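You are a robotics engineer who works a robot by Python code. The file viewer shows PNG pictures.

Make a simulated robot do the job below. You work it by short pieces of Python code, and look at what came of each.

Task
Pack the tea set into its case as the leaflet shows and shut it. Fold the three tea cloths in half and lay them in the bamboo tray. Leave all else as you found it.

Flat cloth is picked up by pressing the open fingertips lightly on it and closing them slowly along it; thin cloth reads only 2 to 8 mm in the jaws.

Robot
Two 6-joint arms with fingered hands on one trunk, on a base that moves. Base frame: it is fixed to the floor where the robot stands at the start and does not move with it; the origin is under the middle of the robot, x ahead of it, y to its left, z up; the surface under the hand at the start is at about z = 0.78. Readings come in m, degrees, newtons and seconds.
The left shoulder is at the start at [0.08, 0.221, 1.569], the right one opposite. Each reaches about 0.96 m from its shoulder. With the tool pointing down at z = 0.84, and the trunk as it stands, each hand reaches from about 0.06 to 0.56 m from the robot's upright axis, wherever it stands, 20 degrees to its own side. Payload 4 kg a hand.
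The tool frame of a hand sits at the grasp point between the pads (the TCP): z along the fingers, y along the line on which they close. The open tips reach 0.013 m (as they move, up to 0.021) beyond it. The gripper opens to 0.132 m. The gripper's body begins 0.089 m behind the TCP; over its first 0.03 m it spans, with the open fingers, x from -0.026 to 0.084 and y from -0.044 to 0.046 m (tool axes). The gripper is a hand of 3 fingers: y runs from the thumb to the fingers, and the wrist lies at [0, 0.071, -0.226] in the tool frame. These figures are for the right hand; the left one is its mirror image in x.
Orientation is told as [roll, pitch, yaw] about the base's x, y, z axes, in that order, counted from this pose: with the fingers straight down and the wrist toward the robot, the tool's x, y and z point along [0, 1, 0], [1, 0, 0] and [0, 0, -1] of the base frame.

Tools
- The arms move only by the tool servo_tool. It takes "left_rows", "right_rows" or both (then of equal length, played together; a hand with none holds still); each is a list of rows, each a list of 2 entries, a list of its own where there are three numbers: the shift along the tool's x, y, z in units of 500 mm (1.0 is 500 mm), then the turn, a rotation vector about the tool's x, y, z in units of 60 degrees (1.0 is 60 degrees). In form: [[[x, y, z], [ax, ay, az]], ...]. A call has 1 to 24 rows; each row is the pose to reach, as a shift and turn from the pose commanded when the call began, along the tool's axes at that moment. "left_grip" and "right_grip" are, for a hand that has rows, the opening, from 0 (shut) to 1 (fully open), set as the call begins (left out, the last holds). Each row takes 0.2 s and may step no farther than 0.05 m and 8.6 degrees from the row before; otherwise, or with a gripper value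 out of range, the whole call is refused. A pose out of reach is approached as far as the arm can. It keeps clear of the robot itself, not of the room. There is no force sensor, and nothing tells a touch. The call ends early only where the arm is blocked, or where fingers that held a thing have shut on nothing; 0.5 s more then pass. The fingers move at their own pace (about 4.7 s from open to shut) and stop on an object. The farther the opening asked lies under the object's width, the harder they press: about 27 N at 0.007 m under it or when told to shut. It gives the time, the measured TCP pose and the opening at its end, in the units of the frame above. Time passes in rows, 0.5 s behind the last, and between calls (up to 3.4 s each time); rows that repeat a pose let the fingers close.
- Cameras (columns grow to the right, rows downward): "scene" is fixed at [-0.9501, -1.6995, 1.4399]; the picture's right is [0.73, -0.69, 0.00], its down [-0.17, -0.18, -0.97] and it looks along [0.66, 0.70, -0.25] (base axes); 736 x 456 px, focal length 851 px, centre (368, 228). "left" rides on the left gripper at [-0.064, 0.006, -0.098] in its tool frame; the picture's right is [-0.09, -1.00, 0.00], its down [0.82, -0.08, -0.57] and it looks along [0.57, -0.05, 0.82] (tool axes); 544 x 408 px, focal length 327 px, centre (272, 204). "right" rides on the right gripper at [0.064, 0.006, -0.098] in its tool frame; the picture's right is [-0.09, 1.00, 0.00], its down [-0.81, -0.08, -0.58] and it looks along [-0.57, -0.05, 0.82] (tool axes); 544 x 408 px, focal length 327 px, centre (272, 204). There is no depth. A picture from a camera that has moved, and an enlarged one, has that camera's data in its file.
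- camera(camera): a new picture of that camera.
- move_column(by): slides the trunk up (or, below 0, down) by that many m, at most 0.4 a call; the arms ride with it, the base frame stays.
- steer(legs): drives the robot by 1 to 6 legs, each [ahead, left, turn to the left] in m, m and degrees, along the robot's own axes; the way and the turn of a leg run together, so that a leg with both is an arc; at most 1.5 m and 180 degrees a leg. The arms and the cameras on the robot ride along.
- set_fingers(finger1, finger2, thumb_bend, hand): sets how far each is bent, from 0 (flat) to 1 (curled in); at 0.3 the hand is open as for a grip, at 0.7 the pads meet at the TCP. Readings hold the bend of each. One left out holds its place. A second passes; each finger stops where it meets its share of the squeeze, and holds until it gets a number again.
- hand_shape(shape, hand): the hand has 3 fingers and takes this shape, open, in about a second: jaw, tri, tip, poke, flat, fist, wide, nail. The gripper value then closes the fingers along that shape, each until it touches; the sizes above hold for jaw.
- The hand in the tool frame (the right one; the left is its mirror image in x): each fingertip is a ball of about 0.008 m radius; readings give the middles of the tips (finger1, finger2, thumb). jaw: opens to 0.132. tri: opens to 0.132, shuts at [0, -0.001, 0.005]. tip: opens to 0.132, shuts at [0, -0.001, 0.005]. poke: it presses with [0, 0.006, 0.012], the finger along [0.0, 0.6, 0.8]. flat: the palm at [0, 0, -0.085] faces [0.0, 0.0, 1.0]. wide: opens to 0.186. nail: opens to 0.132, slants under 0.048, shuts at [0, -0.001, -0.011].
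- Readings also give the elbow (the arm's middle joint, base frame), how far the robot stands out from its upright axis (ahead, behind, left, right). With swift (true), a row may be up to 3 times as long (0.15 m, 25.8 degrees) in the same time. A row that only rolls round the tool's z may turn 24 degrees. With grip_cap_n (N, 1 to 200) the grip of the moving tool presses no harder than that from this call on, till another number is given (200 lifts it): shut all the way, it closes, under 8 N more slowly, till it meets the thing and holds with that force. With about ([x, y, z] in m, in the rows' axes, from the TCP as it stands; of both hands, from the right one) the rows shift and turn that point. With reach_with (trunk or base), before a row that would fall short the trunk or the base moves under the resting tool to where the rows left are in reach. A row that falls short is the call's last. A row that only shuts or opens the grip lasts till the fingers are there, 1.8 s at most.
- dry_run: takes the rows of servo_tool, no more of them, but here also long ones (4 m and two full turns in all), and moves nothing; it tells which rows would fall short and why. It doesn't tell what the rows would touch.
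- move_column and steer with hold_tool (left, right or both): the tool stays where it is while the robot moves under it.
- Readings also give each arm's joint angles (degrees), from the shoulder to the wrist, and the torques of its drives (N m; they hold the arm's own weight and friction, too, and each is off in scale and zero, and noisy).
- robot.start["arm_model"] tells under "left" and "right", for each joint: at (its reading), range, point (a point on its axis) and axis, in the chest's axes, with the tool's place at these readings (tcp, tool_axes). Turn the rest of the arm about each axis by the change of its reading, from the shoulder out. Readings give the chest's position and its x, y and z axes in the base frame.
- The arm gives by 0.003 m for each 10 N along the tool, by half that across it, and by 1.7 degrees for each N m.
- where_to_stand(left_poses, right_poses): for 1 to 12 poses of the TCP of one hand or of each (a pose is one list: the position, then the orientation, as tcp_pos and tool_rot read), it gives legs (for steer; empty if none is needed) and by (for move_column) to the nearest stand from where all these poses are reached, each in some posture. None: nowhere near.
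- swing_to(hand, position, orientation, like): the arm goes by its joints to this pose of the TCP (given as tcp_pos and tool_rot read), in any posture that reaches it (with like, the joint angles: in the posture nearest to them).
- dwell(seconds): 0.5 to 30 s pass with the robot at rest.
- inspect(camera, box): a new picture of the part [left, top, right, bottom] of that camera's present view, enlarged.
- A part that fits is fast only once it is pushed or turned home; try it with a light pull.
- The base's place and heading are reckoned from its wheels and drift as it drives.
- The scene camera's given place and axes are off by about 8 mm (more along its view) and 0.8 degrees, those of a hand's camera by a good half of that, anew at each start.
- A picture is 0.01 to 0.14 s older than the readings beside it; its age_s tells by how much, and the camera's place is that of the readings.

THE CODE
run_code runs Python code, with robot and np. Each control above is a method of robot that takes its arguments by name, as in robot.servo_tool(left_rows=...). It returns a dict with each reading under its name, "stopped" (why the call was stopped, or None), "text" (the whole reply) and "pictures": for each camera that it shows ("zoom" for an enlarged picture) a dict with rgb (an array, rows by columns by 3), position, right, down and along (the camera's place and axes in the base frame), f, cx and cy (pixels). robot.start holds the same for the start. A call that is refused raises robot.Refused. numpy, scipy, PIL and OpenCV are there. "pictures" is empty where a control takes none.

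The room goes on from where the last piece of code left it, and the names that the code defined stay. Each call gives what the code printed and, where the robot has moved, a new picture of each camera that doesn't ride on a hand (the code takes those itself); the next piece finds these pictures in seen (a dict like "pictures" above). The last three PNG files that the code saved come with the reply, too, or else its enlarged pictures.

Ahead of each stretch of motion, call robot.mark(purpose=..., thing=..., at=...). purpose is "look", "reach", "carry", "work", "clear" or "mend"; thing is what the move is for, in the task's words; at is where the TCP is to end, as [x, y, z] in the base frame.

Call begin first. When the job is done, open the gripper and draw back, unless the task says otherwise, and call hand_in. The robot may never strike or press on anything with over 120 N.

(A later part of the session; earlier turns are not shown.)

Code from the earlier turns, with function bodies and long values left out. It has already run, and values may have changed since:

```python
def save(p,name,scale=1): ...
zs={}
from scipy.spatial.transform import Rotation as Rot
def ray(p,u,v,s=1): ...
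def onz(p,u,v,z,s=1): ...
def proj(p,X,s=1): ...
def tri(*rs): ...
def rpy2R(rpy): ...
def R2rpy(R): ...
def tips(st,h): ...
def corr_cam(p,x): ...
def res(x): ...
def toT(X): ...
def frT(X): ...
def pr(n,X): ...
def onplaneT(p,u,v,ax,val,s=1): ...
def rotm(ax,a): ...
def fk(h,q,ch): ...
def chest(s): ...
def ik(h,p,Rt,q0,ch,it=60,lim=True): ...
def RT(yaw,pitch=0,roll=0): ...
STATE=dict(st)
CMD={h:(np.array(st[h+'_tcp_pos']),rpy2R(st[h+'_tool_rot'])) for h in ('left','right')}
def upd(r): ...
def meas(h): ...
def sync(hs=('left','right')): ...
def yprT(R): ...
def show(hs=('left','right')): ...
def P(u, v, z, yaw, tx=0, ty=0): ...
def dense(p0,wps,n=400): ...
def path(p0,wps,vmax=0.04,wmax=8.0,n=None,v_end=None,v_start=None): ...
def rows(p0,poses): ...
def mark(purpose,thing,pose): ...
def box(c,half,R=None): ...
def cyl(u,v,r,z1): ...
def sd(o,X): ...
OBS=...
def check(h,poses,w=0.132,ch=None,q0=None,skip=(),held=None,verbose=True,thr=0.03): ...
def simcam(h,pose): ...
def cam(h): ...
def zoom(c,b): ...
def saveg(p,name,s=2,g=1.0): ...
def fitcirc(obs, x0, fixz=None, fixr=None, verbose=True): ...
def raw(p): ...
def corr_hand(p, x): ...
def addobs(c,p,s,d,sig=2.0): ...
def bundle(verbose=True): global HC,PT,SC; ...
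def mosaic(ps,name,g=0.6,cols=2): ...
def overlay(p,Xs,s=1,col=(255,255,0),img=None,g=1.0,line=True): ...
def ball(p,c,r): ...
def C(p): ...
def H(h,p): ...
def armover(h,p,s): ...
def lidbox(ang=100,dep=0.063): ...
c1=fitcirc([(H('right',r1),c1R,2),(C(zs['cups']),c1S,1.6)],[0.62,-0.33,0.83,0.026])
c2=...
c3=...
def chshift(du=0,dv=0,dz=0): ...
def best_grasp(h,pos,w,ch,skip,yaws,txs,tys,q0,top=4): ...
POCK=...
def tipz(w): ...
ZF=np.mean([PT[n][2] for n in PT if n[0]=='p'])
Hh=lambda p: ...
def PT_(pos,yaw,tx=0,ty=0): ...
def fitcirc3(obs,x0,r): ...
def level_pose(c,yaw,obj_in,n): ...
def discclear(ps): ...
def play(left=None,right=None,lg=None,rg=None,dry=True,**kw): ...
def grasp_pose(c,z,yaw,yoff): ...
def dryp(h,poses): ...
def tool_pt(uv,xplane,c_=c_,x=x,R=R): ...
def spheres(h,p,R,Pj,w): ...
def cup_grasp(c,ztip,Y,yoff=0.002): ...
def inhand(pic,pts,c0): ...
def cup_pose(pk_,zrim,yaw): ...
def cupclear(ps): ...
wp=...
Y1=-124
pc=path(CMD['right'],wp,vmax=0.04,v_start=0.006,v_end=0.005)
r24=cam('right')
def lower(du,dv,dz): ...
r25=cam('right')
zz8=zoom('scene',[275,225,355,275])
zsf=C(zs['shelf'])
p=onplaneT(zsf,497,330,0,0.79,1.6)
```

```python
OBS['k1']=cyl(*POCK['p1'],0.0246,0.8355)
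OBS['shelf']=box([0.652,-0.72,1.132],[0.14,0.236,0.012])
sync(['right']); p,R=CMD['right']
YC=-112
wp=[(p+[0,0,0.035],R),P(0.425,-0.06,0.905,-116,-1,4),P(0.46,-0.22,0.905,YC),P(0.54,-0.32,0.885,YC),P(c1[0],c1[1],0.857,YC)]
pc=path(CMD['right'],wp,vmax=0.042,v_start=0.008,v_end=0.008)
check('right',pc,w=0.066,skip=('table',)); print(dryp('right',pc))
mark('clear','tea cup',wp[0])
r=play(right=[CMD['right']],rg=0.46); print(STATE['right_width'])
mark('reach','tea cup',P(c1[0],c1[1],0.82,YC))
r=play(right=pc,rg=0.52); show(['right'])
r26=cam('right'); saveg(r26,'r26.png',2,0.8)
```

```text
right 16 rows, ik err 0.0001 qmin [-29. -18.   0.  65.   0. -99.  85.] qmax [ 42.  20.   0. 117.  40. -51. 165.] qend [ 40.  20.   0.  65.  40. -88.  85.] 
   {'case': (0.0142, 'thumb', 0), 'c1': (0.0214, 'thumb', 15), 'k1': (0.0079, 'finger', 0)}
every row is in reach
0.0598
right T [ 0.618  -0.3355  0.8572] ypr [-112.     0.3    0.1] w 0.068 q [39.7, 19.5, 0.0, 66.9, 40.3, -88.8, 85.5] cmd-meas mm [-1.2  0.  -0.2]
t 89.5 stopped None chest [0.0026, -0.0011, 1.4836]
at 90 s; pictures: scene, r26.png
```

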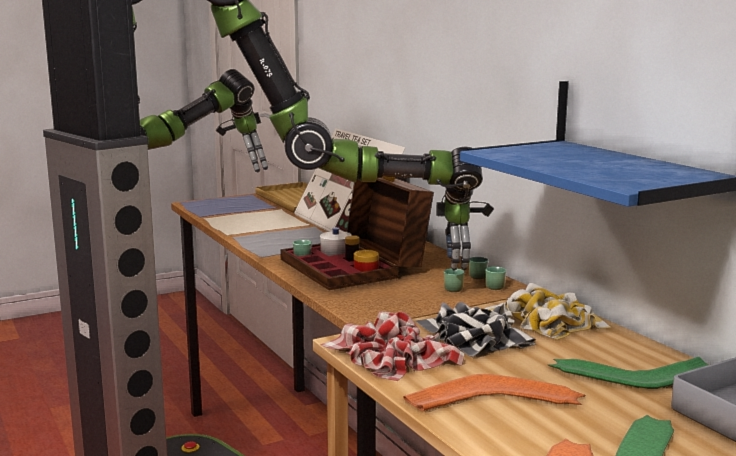

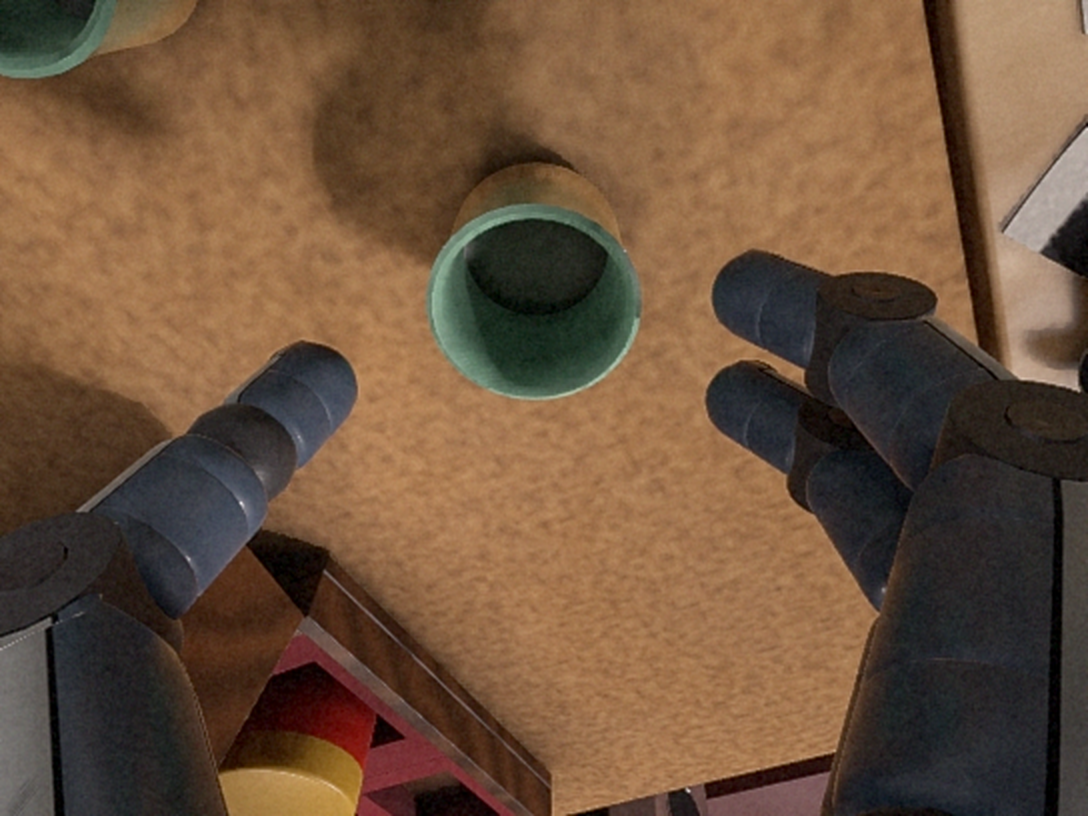

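```python
c1=fitcirc([(Hh(r26),[(428,300),(457,232),(533,203),(610,231),(642,303),(612,372),(535,400),(459,370)],2)],c1,fixr=0.0244)
sync(['right'])
def pick(c,Y,ztip=0.8148):
    gp=cup_grasp(c,ztip,Y)
    pc=path(CMD['right'],[(gp[0]+[0,0,0.02],gp[1]),gp],vmax=0.011,v_end=0.004)
    check('right',pc,w=0.068,skip=('table',))
    play(right=pc)
    play(right=[gp],rg=0.0,grip_cap_n=10); show(['right']); print(STATE['right_bend'])
pick(c1,(YC,0,0))
r27=cam('right'); saveg(r27,'r27.png',2,0.8)
```

```text
[ 0.6164 -0.3358  0.8239  0.0244] rms mm 0.14
right 4 rows, ik err 0.0002 qmin [ 39.  20.   0.  57.  40. -87.  81.] qmax [ 39.  22.   0.  64.  40. -83.  84.] qend [ 39.  22.   0.  57.  40. -83.  81.] 
   {'c1': (0.0091, 'finger', 3)}
right T [ 0.6175 -0.3339  0.8195] ypr [-112.    -0.2    0. ] w 0.0403 q [39.3, 21.0, 0.0, 58.3, 40.1, -83.2, 81.3] cmd-meas mm [-0.3 -0.  -0.2]
t 93.3 stopped None chest [0.0028, -0.0012, 1.4836]
[0.57, 0.57, 0.58]
at 93 s; pictures: scene, r27.png
```

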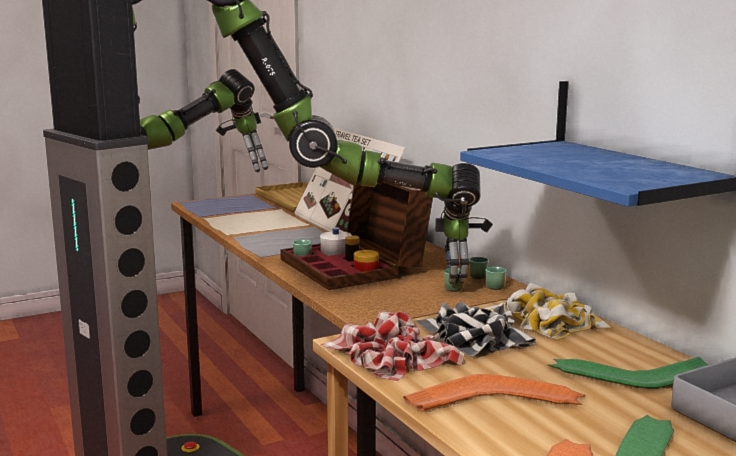

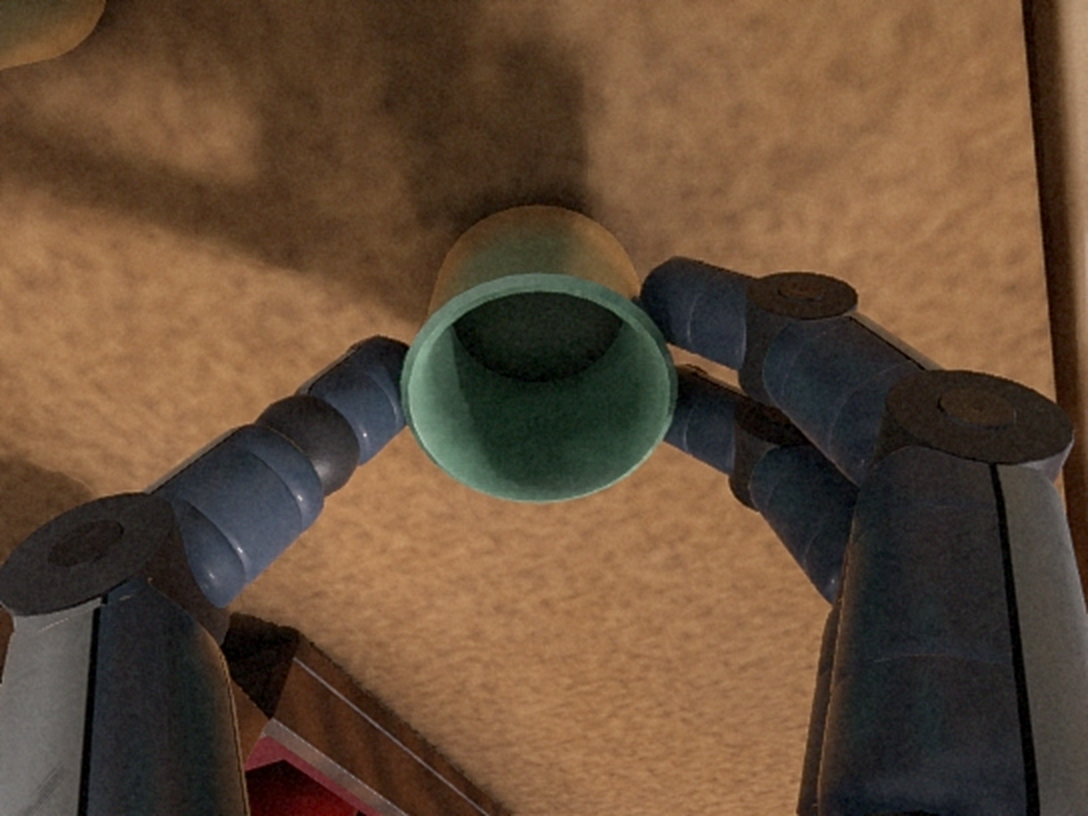

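```python
cH=[(401,388),(438,307),(538,273),(638,306),(678,390),(642,464),(541,502),(440,466)]
cin,cn=inhand(r27,cH,c1); print(cin,cn); OBS.pop('c1')
Yp=-104
wp=[cup_pose((c1[0]-0.004,c1[1]+0.001),0.855,YC),cup_pose((0.52,-0.305),0.885,-109),cup_pose((0.42,-0.215),0.885,Yp),cup_pose((POCK['p4'][0]+0.001,POCK['p4'][1]-0.006),0.873,Yp),cup_pose(POCK['p4'],0.860,Yp)]
pc=path(CMD['right'],wp,vmax=0.04,v_start=0.006,v_end=0.005)
check('right',pc,w=0.042,skip=('table',)); cupclear(pc); print(dryp('right',pc+[cup_pose(POCK['p4'],0.834,Yp)]))
mark('carry','tea cup',cup_pose(POCK['p4'],0.8345,Yp))
r=play(right=pc); show(['right'])
r28=cam('right'); saveg(r28,'r28.png',2,0.6)
zz8=zoom('scene',[295,238,375,288]); saveg(zz8,'zz8.png',1.6,0.6)
```

```text
[ 0.6167 -0.3358  0.8247  0.0244] rms mm 0.13
[-0.0001  0.0021 -0.0052] [ 0.      0.0035 -1.    ]
right 12 rows, ik err 0.0002 qmin [  24.  -20.    0.   60.   40. -100.   82.] qmax [ 41.  21.   0. 112.  40. -85.  95.] qend [ 24. -20.   0. 110.  40. -87.  94.] 
   {'case': (0.0287, 'thumb', 11)}
cup {'case': 0.003}
every row is in reach
right T [ 0.3954 -0.1608  0.8546] ypr [-104.    -0.4    0.1] w 0.0403 q [23.3, -20.6, 0.0, 110.6, 39.5, -86.2, 94.3] cmd-meas mm [ 0.4 -0.6  0.2]
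t 96.3 stopped None chest [0.0017, -0.0002, 1.4836]
at 96 s; pictures: scene, r28.png, zz8.png
```

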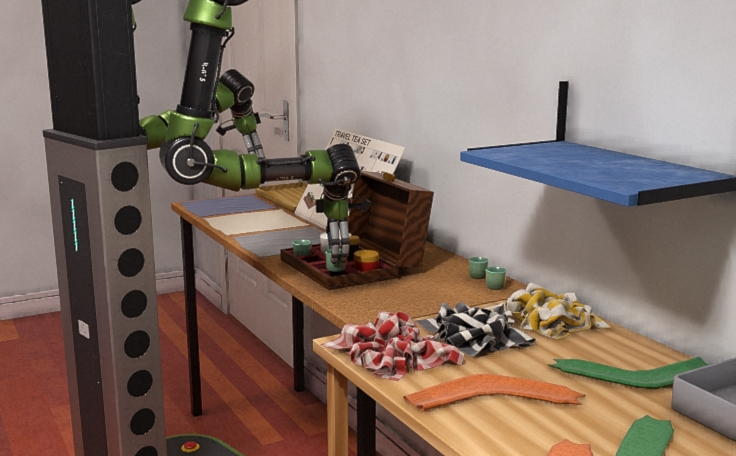

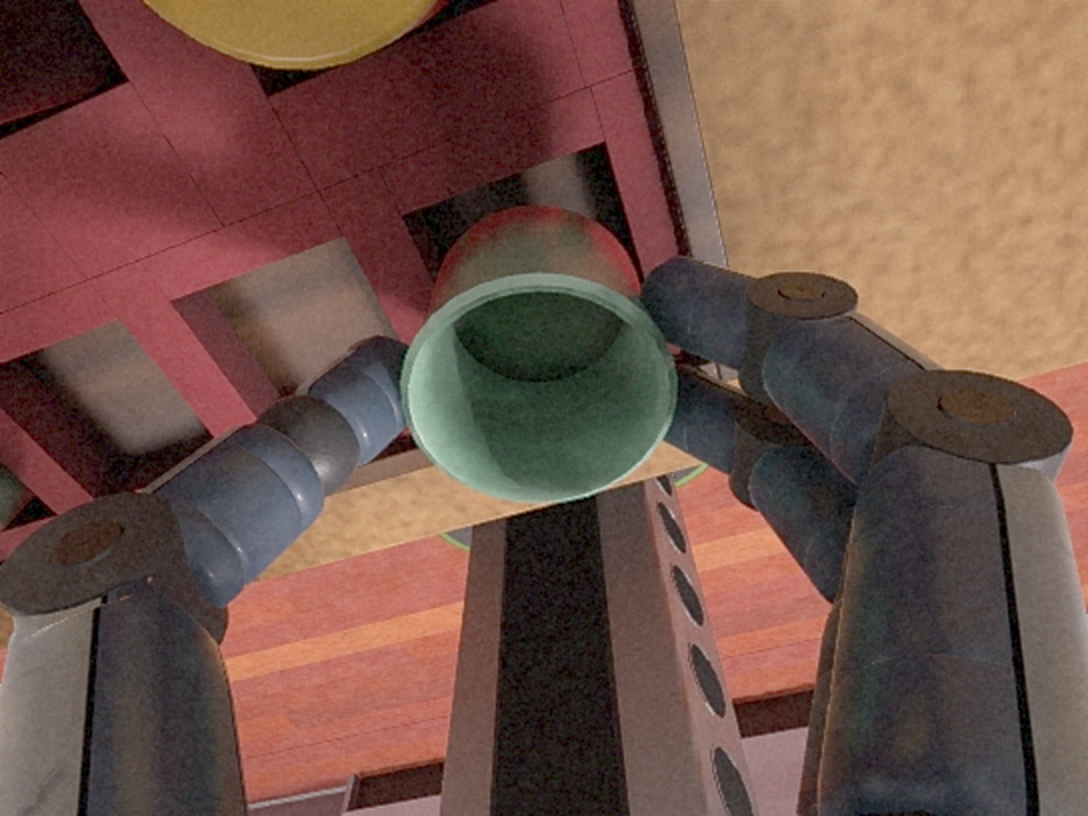

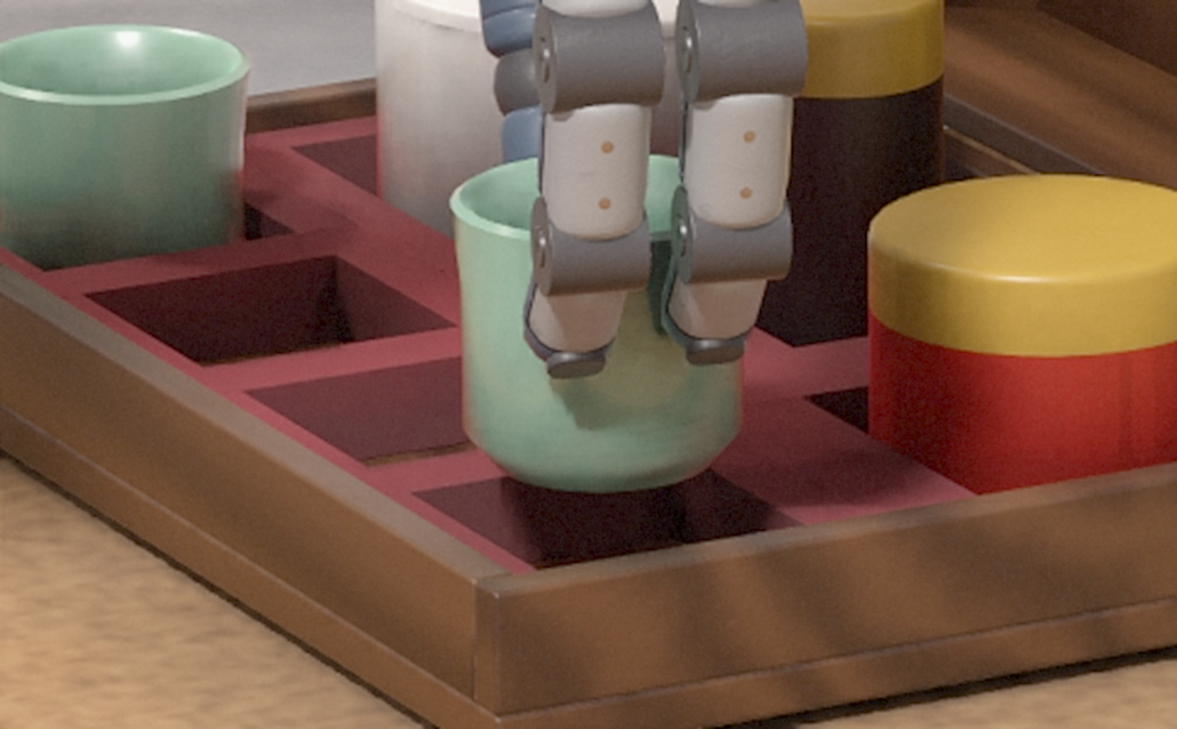

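```python
def offset(pic,pts,BR,BL,zr):
    a=toT(onz(Hh(pic),*BR,ZF,2)); b=toT(onz(Hh(pic),*BL,ZF,2)); pc_=np.array([(a[0]+b[0])/2-0.0244,(a[1]+b[1])/2])
    c=fitcirc([(Hh(pic),pts,2)],[*pc_,zr,0.0244],fixr=0.0244); print('pocket',pc_,a,b,'shift',pc_-c[:2]); return pc_-c[:2],c[2]
d,zr=offset(r28,cH,(607,142),(400,215),0.86)
assert np.abs(d).max()<0.004
r=lower(d[0],d[1],toT(meas('right')[0])[2]-(0.8195+0.0103)); show(['right'])
r29=cam('right'); saveg(r29,'r29.png',1.5,0.6)
zz8=zoom('scene',[295,238,375,288]); saveg(zz8,'zz8.png',1.6,0.6)
```

```text
[ 0.3946 -0.1629  0.8597  0.0244] rms mm 0.14
pocket [ 0.3955 -0.163 ] [ 0.4197 -0.1876  0.807 ] [ 0.4202 -0.1383  0.807 ] shift [ 0.0009 -0.0001]
right T [ 0.3963 -0.1614  0.8299] ypr [-103.9   -0.4    0.1] w 0.0403 q [23.4, -19.9, 0.0, 105.9, 39.8, -83.3, 91.6] cmd-meas mm [-0.   0.5 -0.1]
t 98.4 stopped None chest [0.0016, -0.0001, 1.4836]
at 98 s; pictures: scene, r29.png, zz8.png
```

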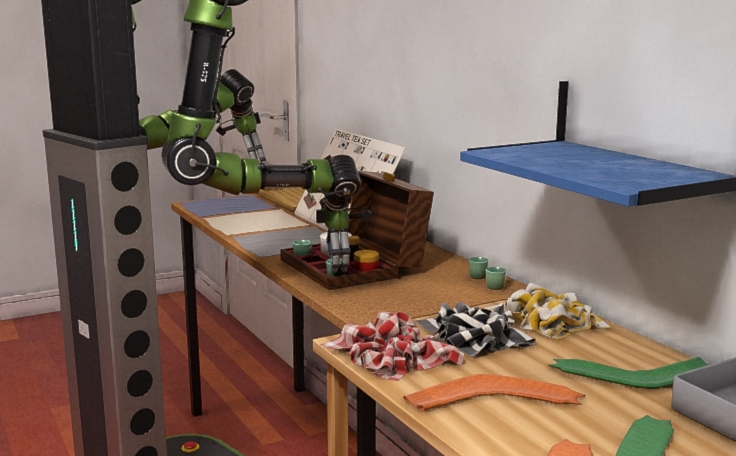

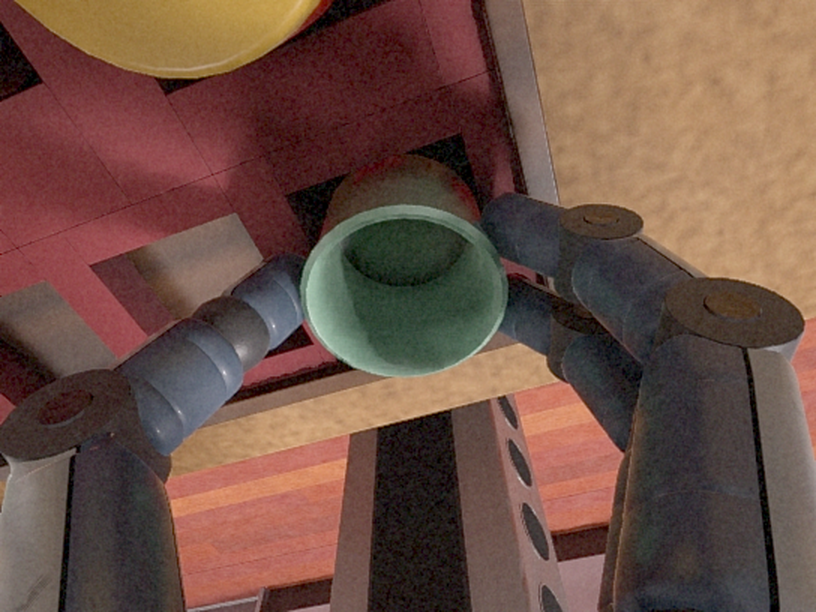

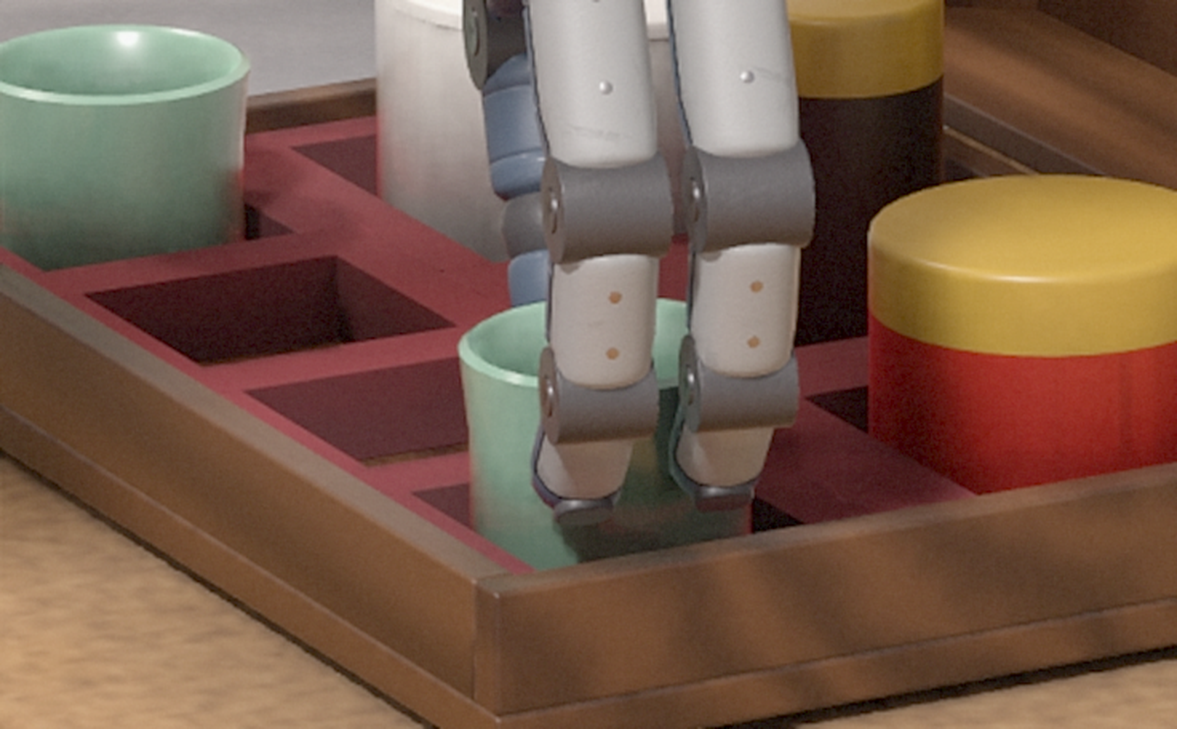

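```python
OBS['k4']=cyl(*POCK['p4'],0.0246,0.8355)
sync(['right']); p,R=CMD['right']
YC=-142
wp=[(p+[0,0,0.035],R),P(0.46,-0.25,0.888,-112),P(0.59,-0.335,0.875,-128),P(c3[0]-0.001,c3[1],0.857,YC)]
pc=path(CMD['right'],wp,vmax=0.042,v_start=0.008,v_end=0.008)
check('right',pc,w=0.068,skip=('table',)); print(dryp('right',pc+[P(c3[0],c3[1],0.819,YC)]))
mark('clear','tea cup',wp[0])
r=play(right=[CMD['right']],rg=0.46); print(STATE['right_width'])
mark('reach','tea cup',P(c3[0],c3[1],0.82,YC))
r=play(right=pc,rg=0.52); show(['right'])
r30=cam('right'); saveg(r30,'r30.png',2,0.8)
```

```text
right 14 rows, ik err 0.0 qmin [ 23. -20.   0.  42.  39. -96.  93.] qmax [ 41.  35.   0. 112.  40. -61. 105.] qend [ 38.  35.   0.  42.  40. -61. 104.] 
   {'wall': (0.0201, 'thumb', 13), 'shelf': (0.0278, 'wrist', 12), 'case': (0.0159, 'thumb', 0), 'c3': (0.0203, 'thumb', 12), 'k4': (0.0084, 'finger', 0)}
every row is in reach
0.0594
right T [ 0.712  -0.3689  0.8559] ypr [-141.9   -0.1   -0.2] w 0.068 q [37.9, 33.4, 0.0, 44.7, 39.4, -62.4, 105.1] cmd-meas mm [-0.1 -0.3  1.1]
t 103.6 stopped None chest [0.0031, -0.0014, 1.4836]
at 104 s; pictures: scene, r30.png
```

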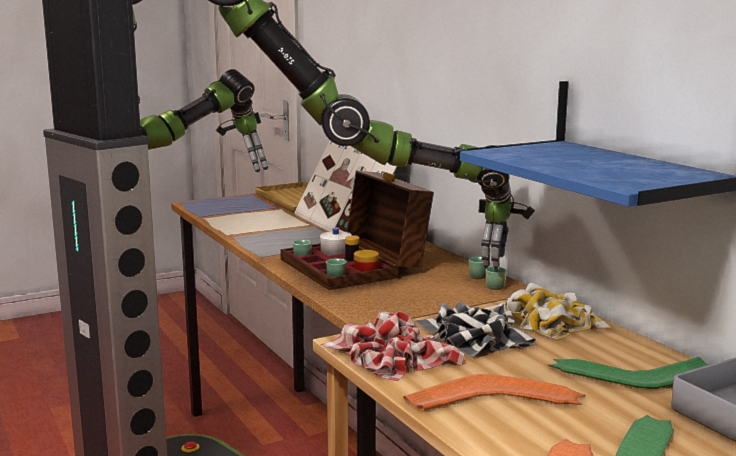

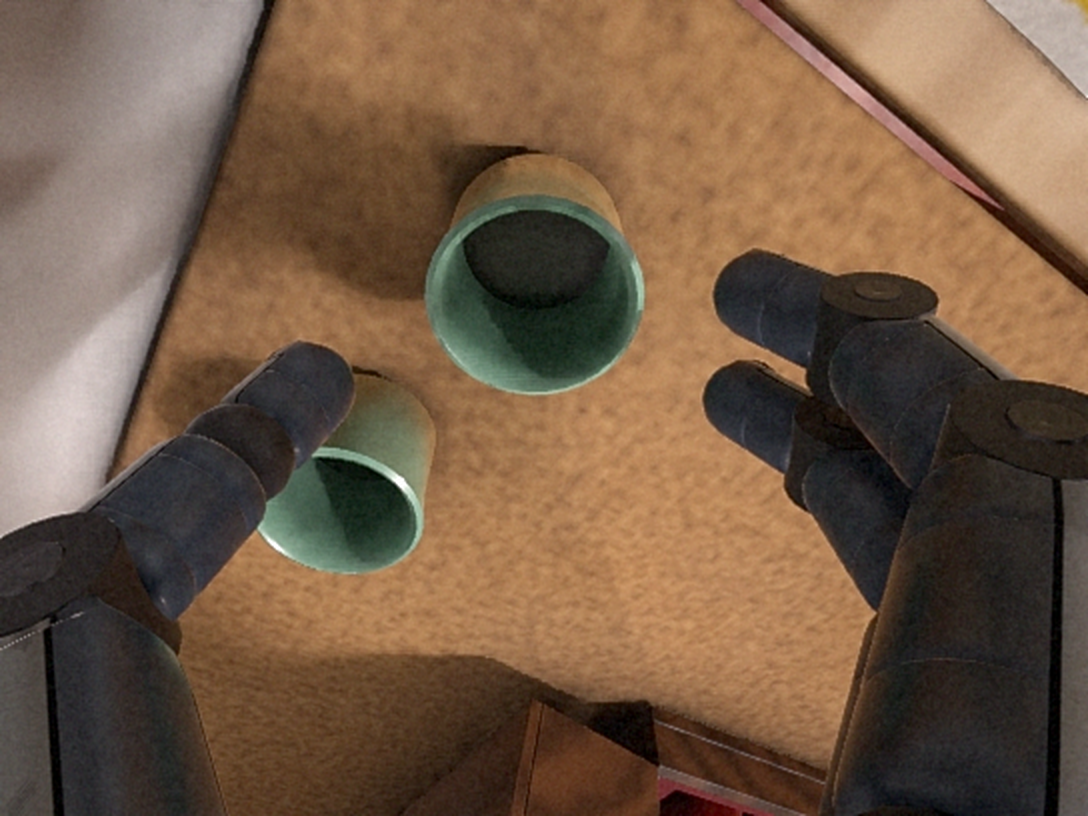

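```python
c3=fitcirc([(Hh(r30),[(425,294),(456,224),(534,195),(613,224),(645,297),(614,366),(536,395),(457,365)],2)],c3,fixr=0.0244)
c2=fitcirc([(Hh(r30),[(258,530),(290,560),(350,574),(402,560),(424,520),(405,478),(360,453),(320,448)],2)],c2,fixr=0.0244,fixz=0.8245)
OBS['c2']=cyl(c2[0],c2[1],0.0246,0.825)
sync(['right']); pick(c3,(YC,0,0))
r31=cam('right'); saveg(r31,'r31.png',2,0.8)
```

```text
[ 0.7116 -0.3706  0.8245  0.0244] rms mm 0.09
[ 0.7237 -0.2861  0.8245  0.0244] rms mm 0.25
right 4 rows, ik err 0.0002 qmin [ 38.  36.   0.  22.  41. -59.  94.] qmax [ 38.  42.   0.  38.  46. -52. 102.] qend [ 38.  42.   0.  22.  46. -52.  94.] 
   {'wall': (0.0188, 'thumb', 1), 'c2': (0.0246, 'thumb', 3), 'c3': (0.0081, 'thumb', 3)}
right T [ 0.7136 -0.3694  0.8195] ypr [-141.9    0.1    0.1] w 0.0403 q [37.8, 38.9, 0.0, 28.0, 44.1, -53.8, 96.2] cmd-meas mm [-0.4  0.1 -0.2]
t 106.8 stopped None chest [0.0033, -0.0016, 1.4836]
[0.57, 0.58, 0.57]
at 107 s; pictures: scene, r31.png
```

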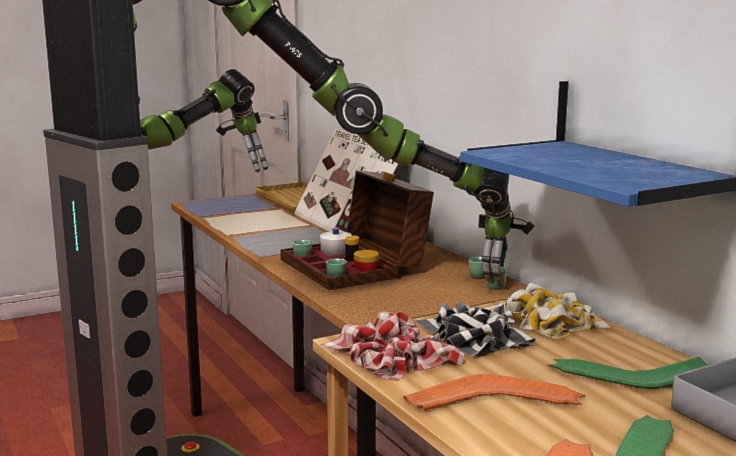

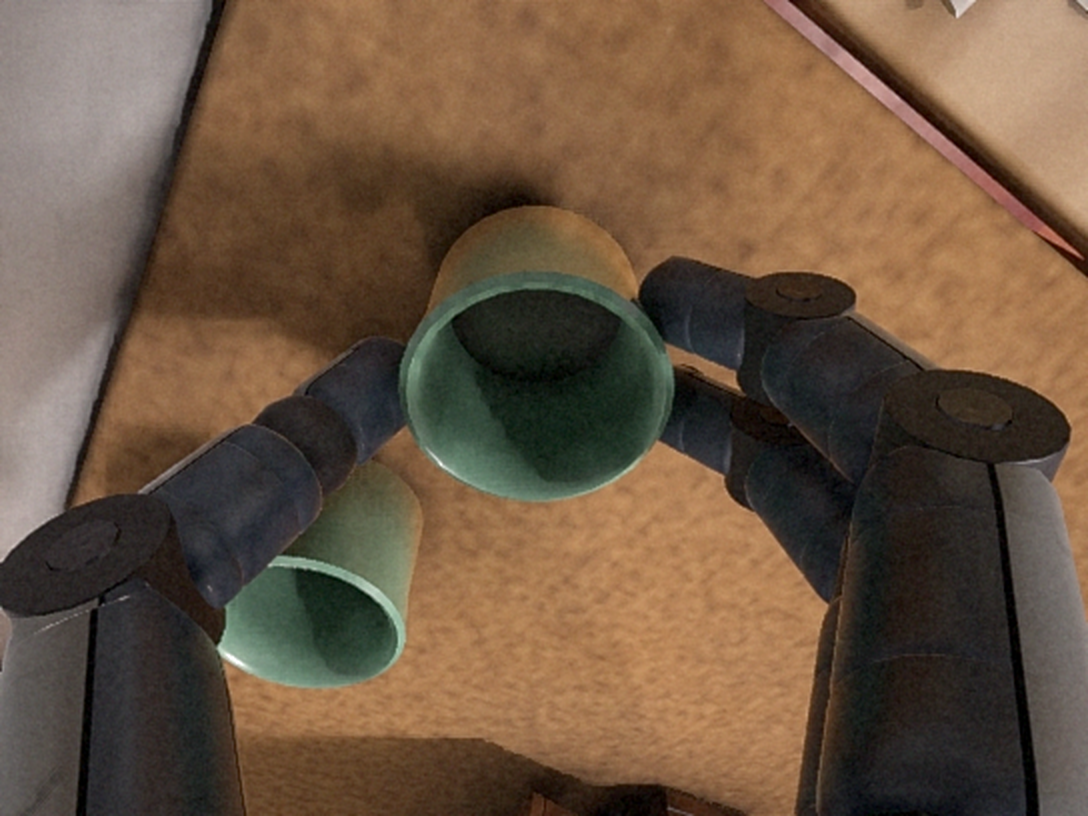

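```python
cH=[(399,387),(436,306),(536,271),(636,305),(675,389),(640,462),(539,501),(438,464)]
cin,cn=inhand(r31,cH,c3); print(cin,cn); OBS.pop('c3')
Yp=-136
wp=[cup_pose((c3[0]-0.008,c3[1]+0.001),0.852,YC),cup_pose((0.60,-0.335),0.888,-132),cup_pose((0.47,-0.255),0.912,-120),cup_pose((0.425,-0.15),0.912,-118),cup_pose((0.402,-0.065),0.895,-130),cup_pose((POCK['p2'][0],POCK['p2'][1]-0.004),0.874,Yp),cup_pose(POCK['p2'],0.860,Yp)]
pc=path(CMD['right'],wp,vmax=0.04,v_start=0.006,v_end=0.005)
check('right',pc,w=0.042,skip=('table',)); cupclear(pc); print(dryp('right',pc+[cup_pose(POCK['p2'],0.834,Yp)]))
mark('carry','tea cup',cup_pose(POCK['p2'],0.8345,Yp))
r=play(right=pc); show(['right'])
r32=cam('right'); saveg(r32,'r32.png',2,0.6)
zz8=zoom('scene',[282,228,362,278]); saveg(zz8,'zz8.png',1.6,0.6)
```

```text
[ 0.7122 -0.3706  0.8243  0.0244] rms mm 0.09
[ 0.0001  0.0019 -0.0049] [ 0.0017 -0.0017 -1.    ]
right 18 rows, ik err 0.0002 qmin [-12. -23.   0.  32.  14. -93.  99.] qmax [ 40.  38.   0. 119.  43. -51. 158.] qend [-12. -22.   0. 111.  14. -51. 158.] 
   {'wall': (0.0224, 'cam', 0), 'shelf': (0.0293, 'wrist', 2), 'case': (0.0292, 'thumb', 17), 'pot': (0.0145, 'thumb', 17), 'c2': (0.0287, 'thumb', 0), 'k1': (0.0182, 'thumb', 17)}
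cup {'case': 0.004, 'red': 0.027, 'k1': 0.017}
every row is in reach
right T [ 0.3957 -0.0336  0.8556] ypr [-136.     0.3    0.1] w 0.0407 q [-12.7, -22.2, 0.0, 111.7, 13.4, -51.1, 158.9] cmd-meas mm [ 0.2 -0.7 -0.4]
t 111.0 stopped None chest [0.0015, -0.0, 1.4836]
at 111 s; pictures: scene, r32.png, zz8.png
```

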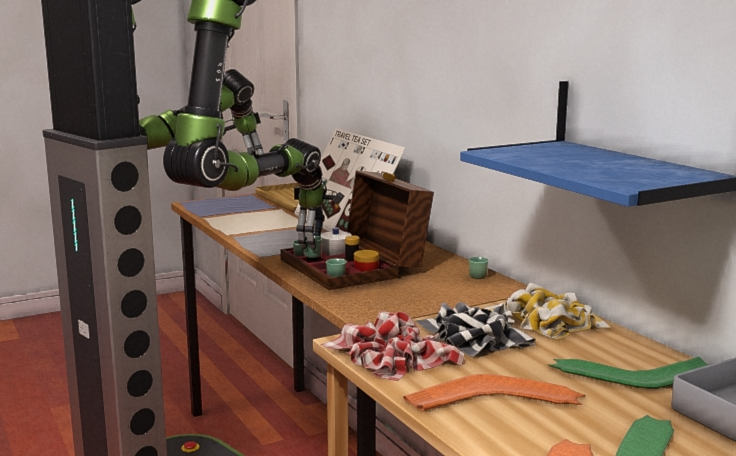

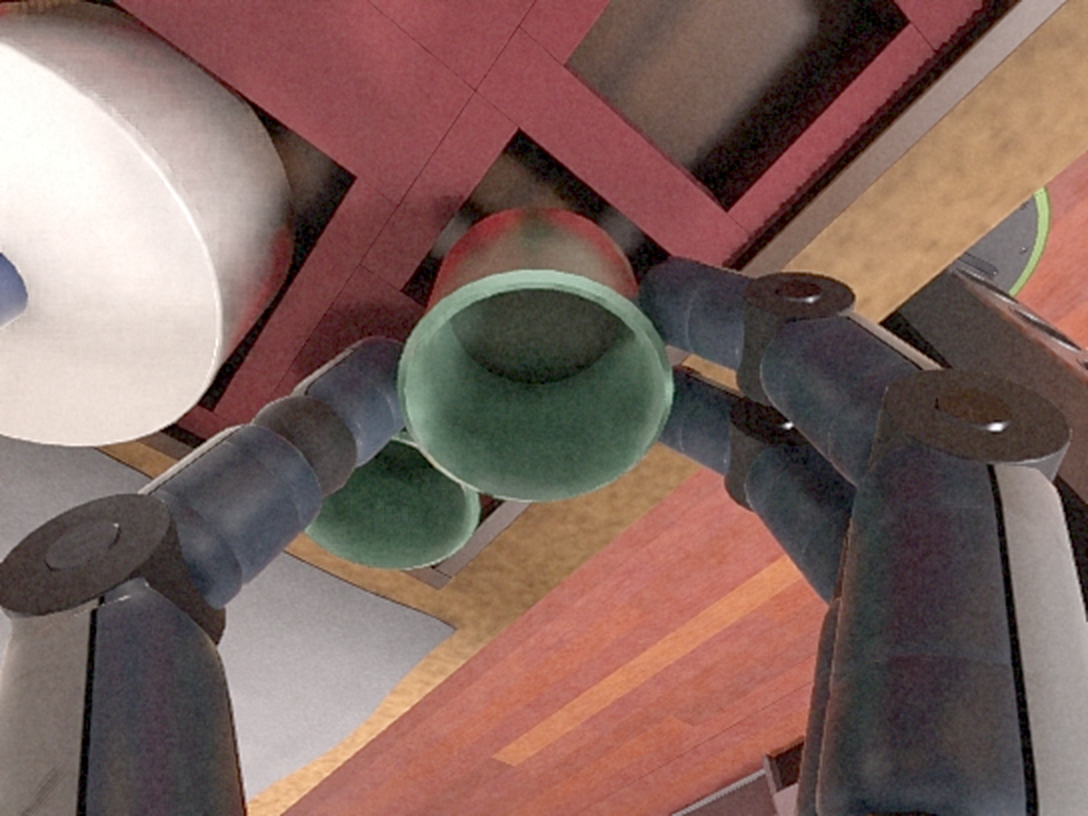

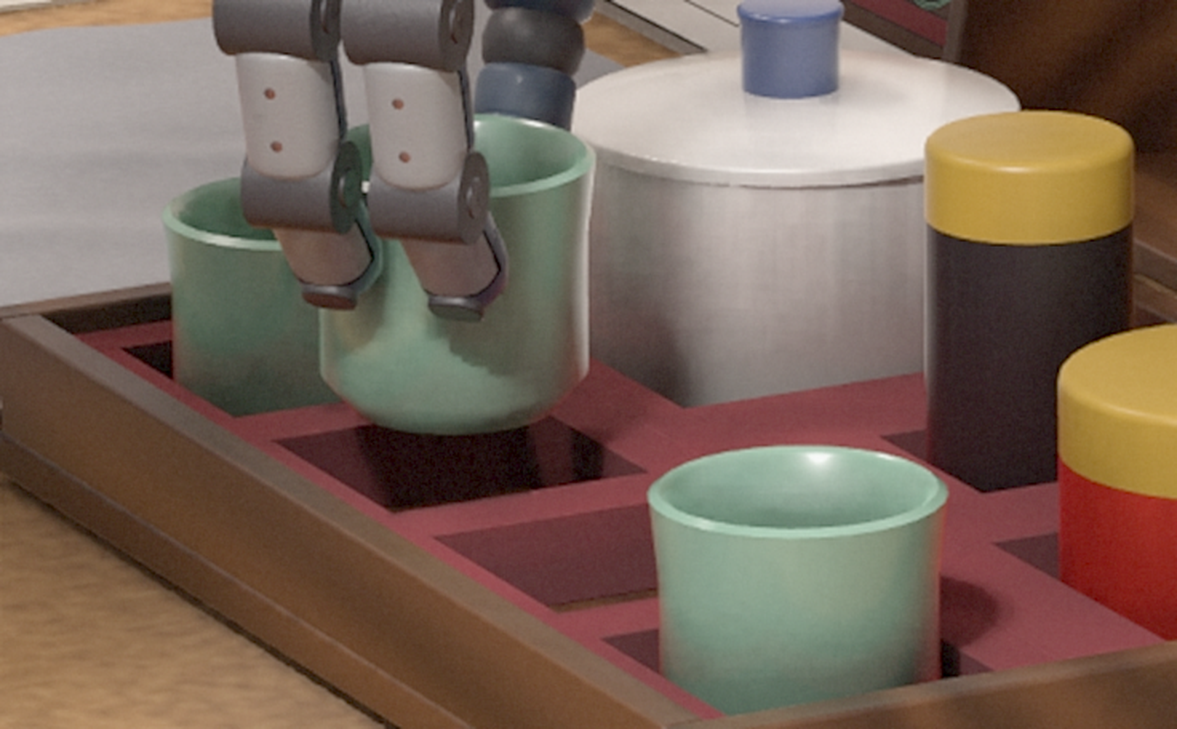

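```python
cH=[(398,387),(435,305),(535,269),(635,304),(674,389),(639,462),(538,501),(437,464)]
d,zr=offset(r32,cH,(520,127),(400,291),0.86)
assert np.abs(d).max()<0.004
sync(['right']); p,R=CMD['right']; cw=toT(p+R@cin); Yp=-128
dz=toT(p)[2]-(0.8195+0.0103)
def about(yawd,dzz):
    R2=Rot.from_euler('z',yawd,degrees=True).as_matrix()@R; return (frT(cw+[d[0],d[1],-dzz])-R2@cin,R2)
pc=path(CMD['right'],[about(6.5,0.006),about(8,dz)],vmax=0.007,v_end=0.003,v_start=0.004,wmax=4)
check('right',pc,w=0.042,skip=('table',)); check('right',pc[-1:],w=0.056,skip=('table',))
r=play(right=pc); show(['right'])
r33=cam('right'); saveg(r33,'r33.png',1.5,0.6)
zz8=zoom('scene',[282,228,362,278]); saveg(zz8,'zz8.png',1.6,0.6)
```

```text
[ 0.3949 -0.0351  0.8606  0.0244] rms mm 0.07
pocket [ 0.3948 -0.035 ] [ 0.4192 -0.0595  0.807 ] [ 0.4193 -0.0105  0.807 ] shift [-0.      0.0001]
right 5 rows, ik err 0.0001 qmin [-11. -22.   0. 106.  17. -53. 144.] qmax [-10. -21.   0. 111.  22. -51. 152.] qend [-10. -21.   0. 106.  22. -51. 144.] 
   {'case': (0.004, 'thumb', 4), 'pot': (0.008, 'thumb', 4), 'k1': (0.0048, 'thumb', 4)}
right 1 rows, ik err 0.0 qmin [-10. -21.   0. 106.  22. -51. 144.] qmax [-10. -21.   0. 106.  22. -51. 144.] qend [-10. -21.   0. 106.  22. -51. 144.] 
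   {'case': (0.004, 'thumb', 0), 'pot': (0.0047, 'thumb', 0), 'k1': (0.004, 'thumb', 0)}
right T [ 0.3954 -0.0334  0.83  ] ypr [-128.1    0.     0. ] w 0.0407 q [-10.6, -20.9, 0.0, 106.5, 21.6, -50.7, 145.2] cmd-meas mm [ 0.   0.  -0.2]
t 112.5 stopped None chest [0.0015, 0.0001, 1.4836]
at 112 s; pictures: scene, r33.png, zz8.png
```

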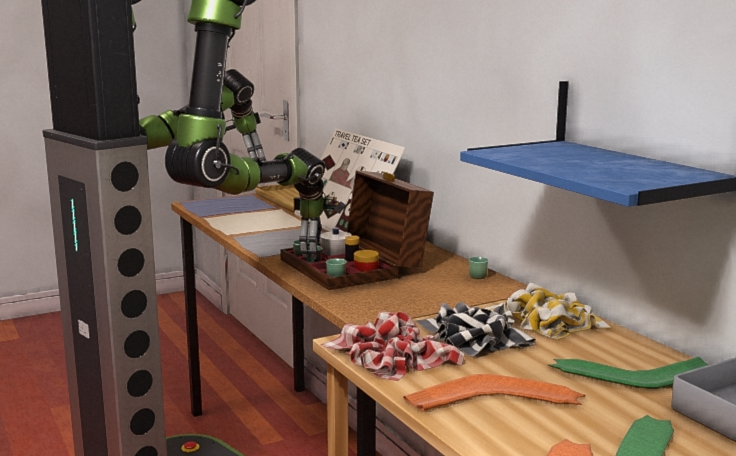

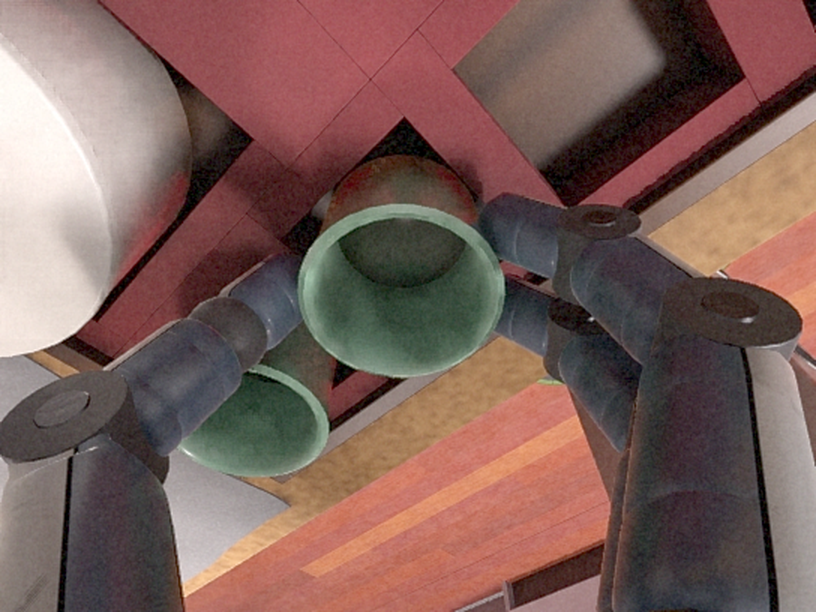

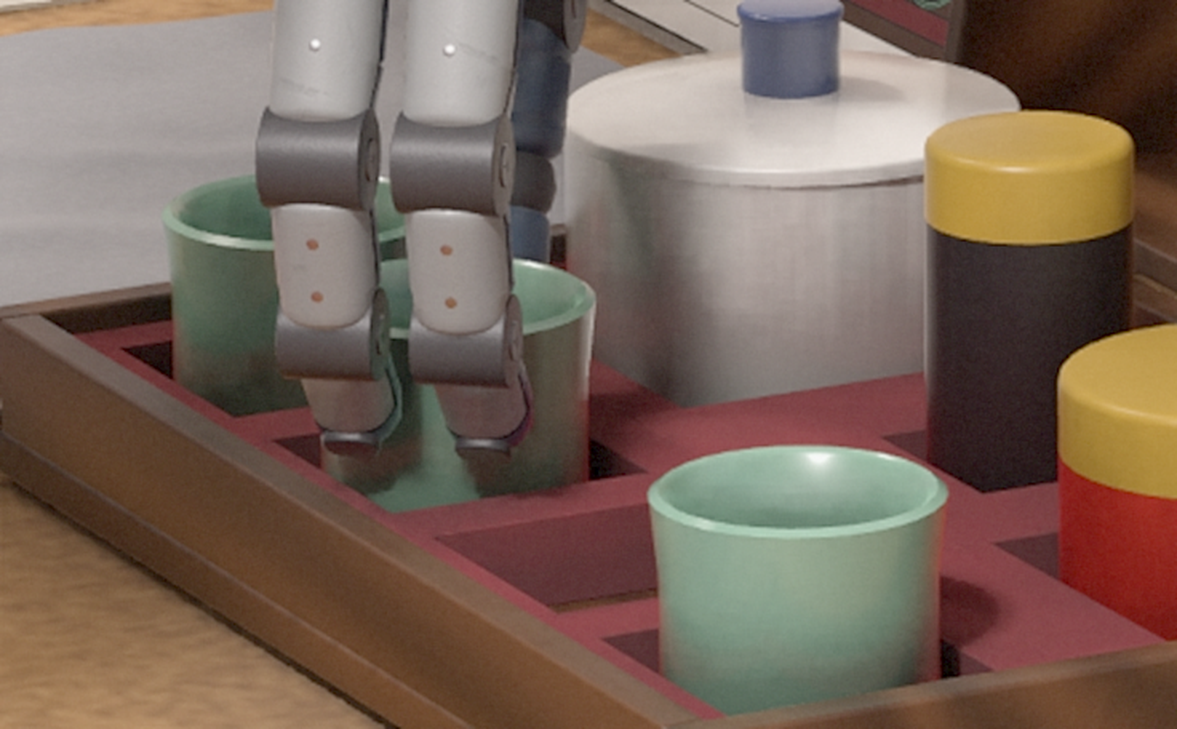

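```python
OBS['k2']=cyl(*POCK['p2'],0.0246,0.8355)
sync(['right']); p,R=CMD['right']
Y2=(-138,2,4)
check('right',[cup_grasp(c2,0.8148,Y2)],w=0.066,skip=('table','c2'),q0=[28,29,0,45,39,-51,100])
for yaw in(-148,-154): 
    ps=[P(*POCK['p3'],z,yaw,2,4) for z in(0.89,0.86,0.83)]; check('right',ps,w=0.056,skip=('table',)); print(dryp('right',ps))
wp=[(p+[0,0,0.038],R),P(0.42,-0.10,0.90,-120),P(0.465,-0.235,0.90,-119),P(0.58,-0.315,0.885,-128,1,2),P(0.69,-0.295,0.868,-136,2,4),P(c2[0]-0.002,c2[1],0.856,*Y2)]
pc=path(CMD['right'],wp,vmax=0.042,v_start=0.008,v_end=0.008)
check('right',pc,w=0.066,skip=('table',)); print(dryp('right',pc+[P(c2[0],c2[1],0.819,*Y2)]))
```

```text
right 1 rows, ik err 0.0 qmin [ 29.  31.   0.  40.  43. -51. 101.] qmax [ 29.  31.   0.  40.  43. -51. 101.] qend [ 29.  31.   0.  40.  43. -51. 101.] 
   {'wall': (0.0131, 'cam', 0)}
right 3 rows, ik err 0.0 qmin [ -4. -28.   0. 110.   8. -51. 161.] qmax [ -4. -27.   0. 121.   9. -41. 163.] qend [ -4. -27.   0. 110.   9. -41. 161.] 
   {'case': (0.0029, 'finger', 2), 'black': (0.0166, 'thumb', 2), 'k4': (0.009, 'finger', 2), 'k2': (0.0196, 'thumb', 2)}
every row is in reach
right 3 rows, ik err 0.0084 qmin [ -6. -28.   0. 110.   0. -50. 172.] qmax [ -6. -27.   0. 121.   0. -41. 172.] qend [ -6. -27.   0. 110.   0. -41. 172.] 
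   {'case': (0.0029, 'finger', 2), 'black': (0.0132, 'thumb', 2), 'k4': (0.0128, 'finger', 2), 'k2': (0.0238, 'thumb', 2)}
every row is in reach
right 17 rows, ik err 0.0001 qmin [-10. -21.   0.  54.  21. -91. 101.] qmax [ 40.  27.   0. 117.  40. -53. 147.] qend [ 30.  27.   0.  54.  38. -58. 108.] 
   {'wall': (0.0163, 'cam', 16), 'lid': (0.0293, 'thumb', 9), 'case': (0.0164, 'thumb', 0), 'pot': (0.0049, 'thumb', 0), 'c2': (0.0218, 'thumb', 16), 'black': (0.0279, 'thumb', 4), 'k1': (0.0056, 'thumb', 0), 'k2': (0.0073, 'finger', 0)}
every row is in reach
at 112 s; pictures: scene
```

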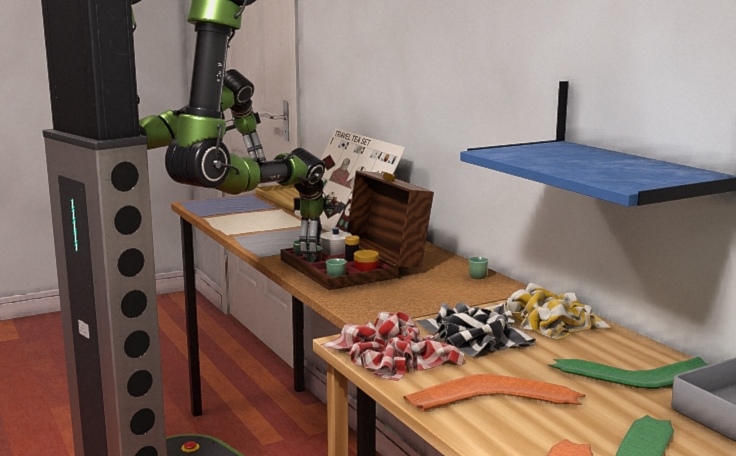

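```python
mark('clear','tea cup',wp[0])
r=play(right=[CMD['right']],rg=0.43); print(STATE['right_width'])
mark('reach','tea cup',P(c2[0],c2[1],0.82,*Y2))
r=play(right=pc[:3]+pc[3:],rg=0.50); show(['right'])
r34=cam('right'); saveg(r34,'r34.png',2,0.8)
zz8=zoom('scene',[277,215,400,291]); saveg(zz8,'zz8.png',1.5,0.7)
```

```text
0.0565
right T [ 0.7228 -0.2867  0.8558] ypr [-137.6    2.3    4.1] w 0.0659 q [29.7, 26.3, 0.0, 55.7, 38.6, -59.2, 108.0] cmd-meas mm [-1.1  0.7  0.2]
t 118.2 stopped None chest [0.0033, -0.001, 1.4836]
at 118 s; pictures: scene, r34.png, zz8.png
```

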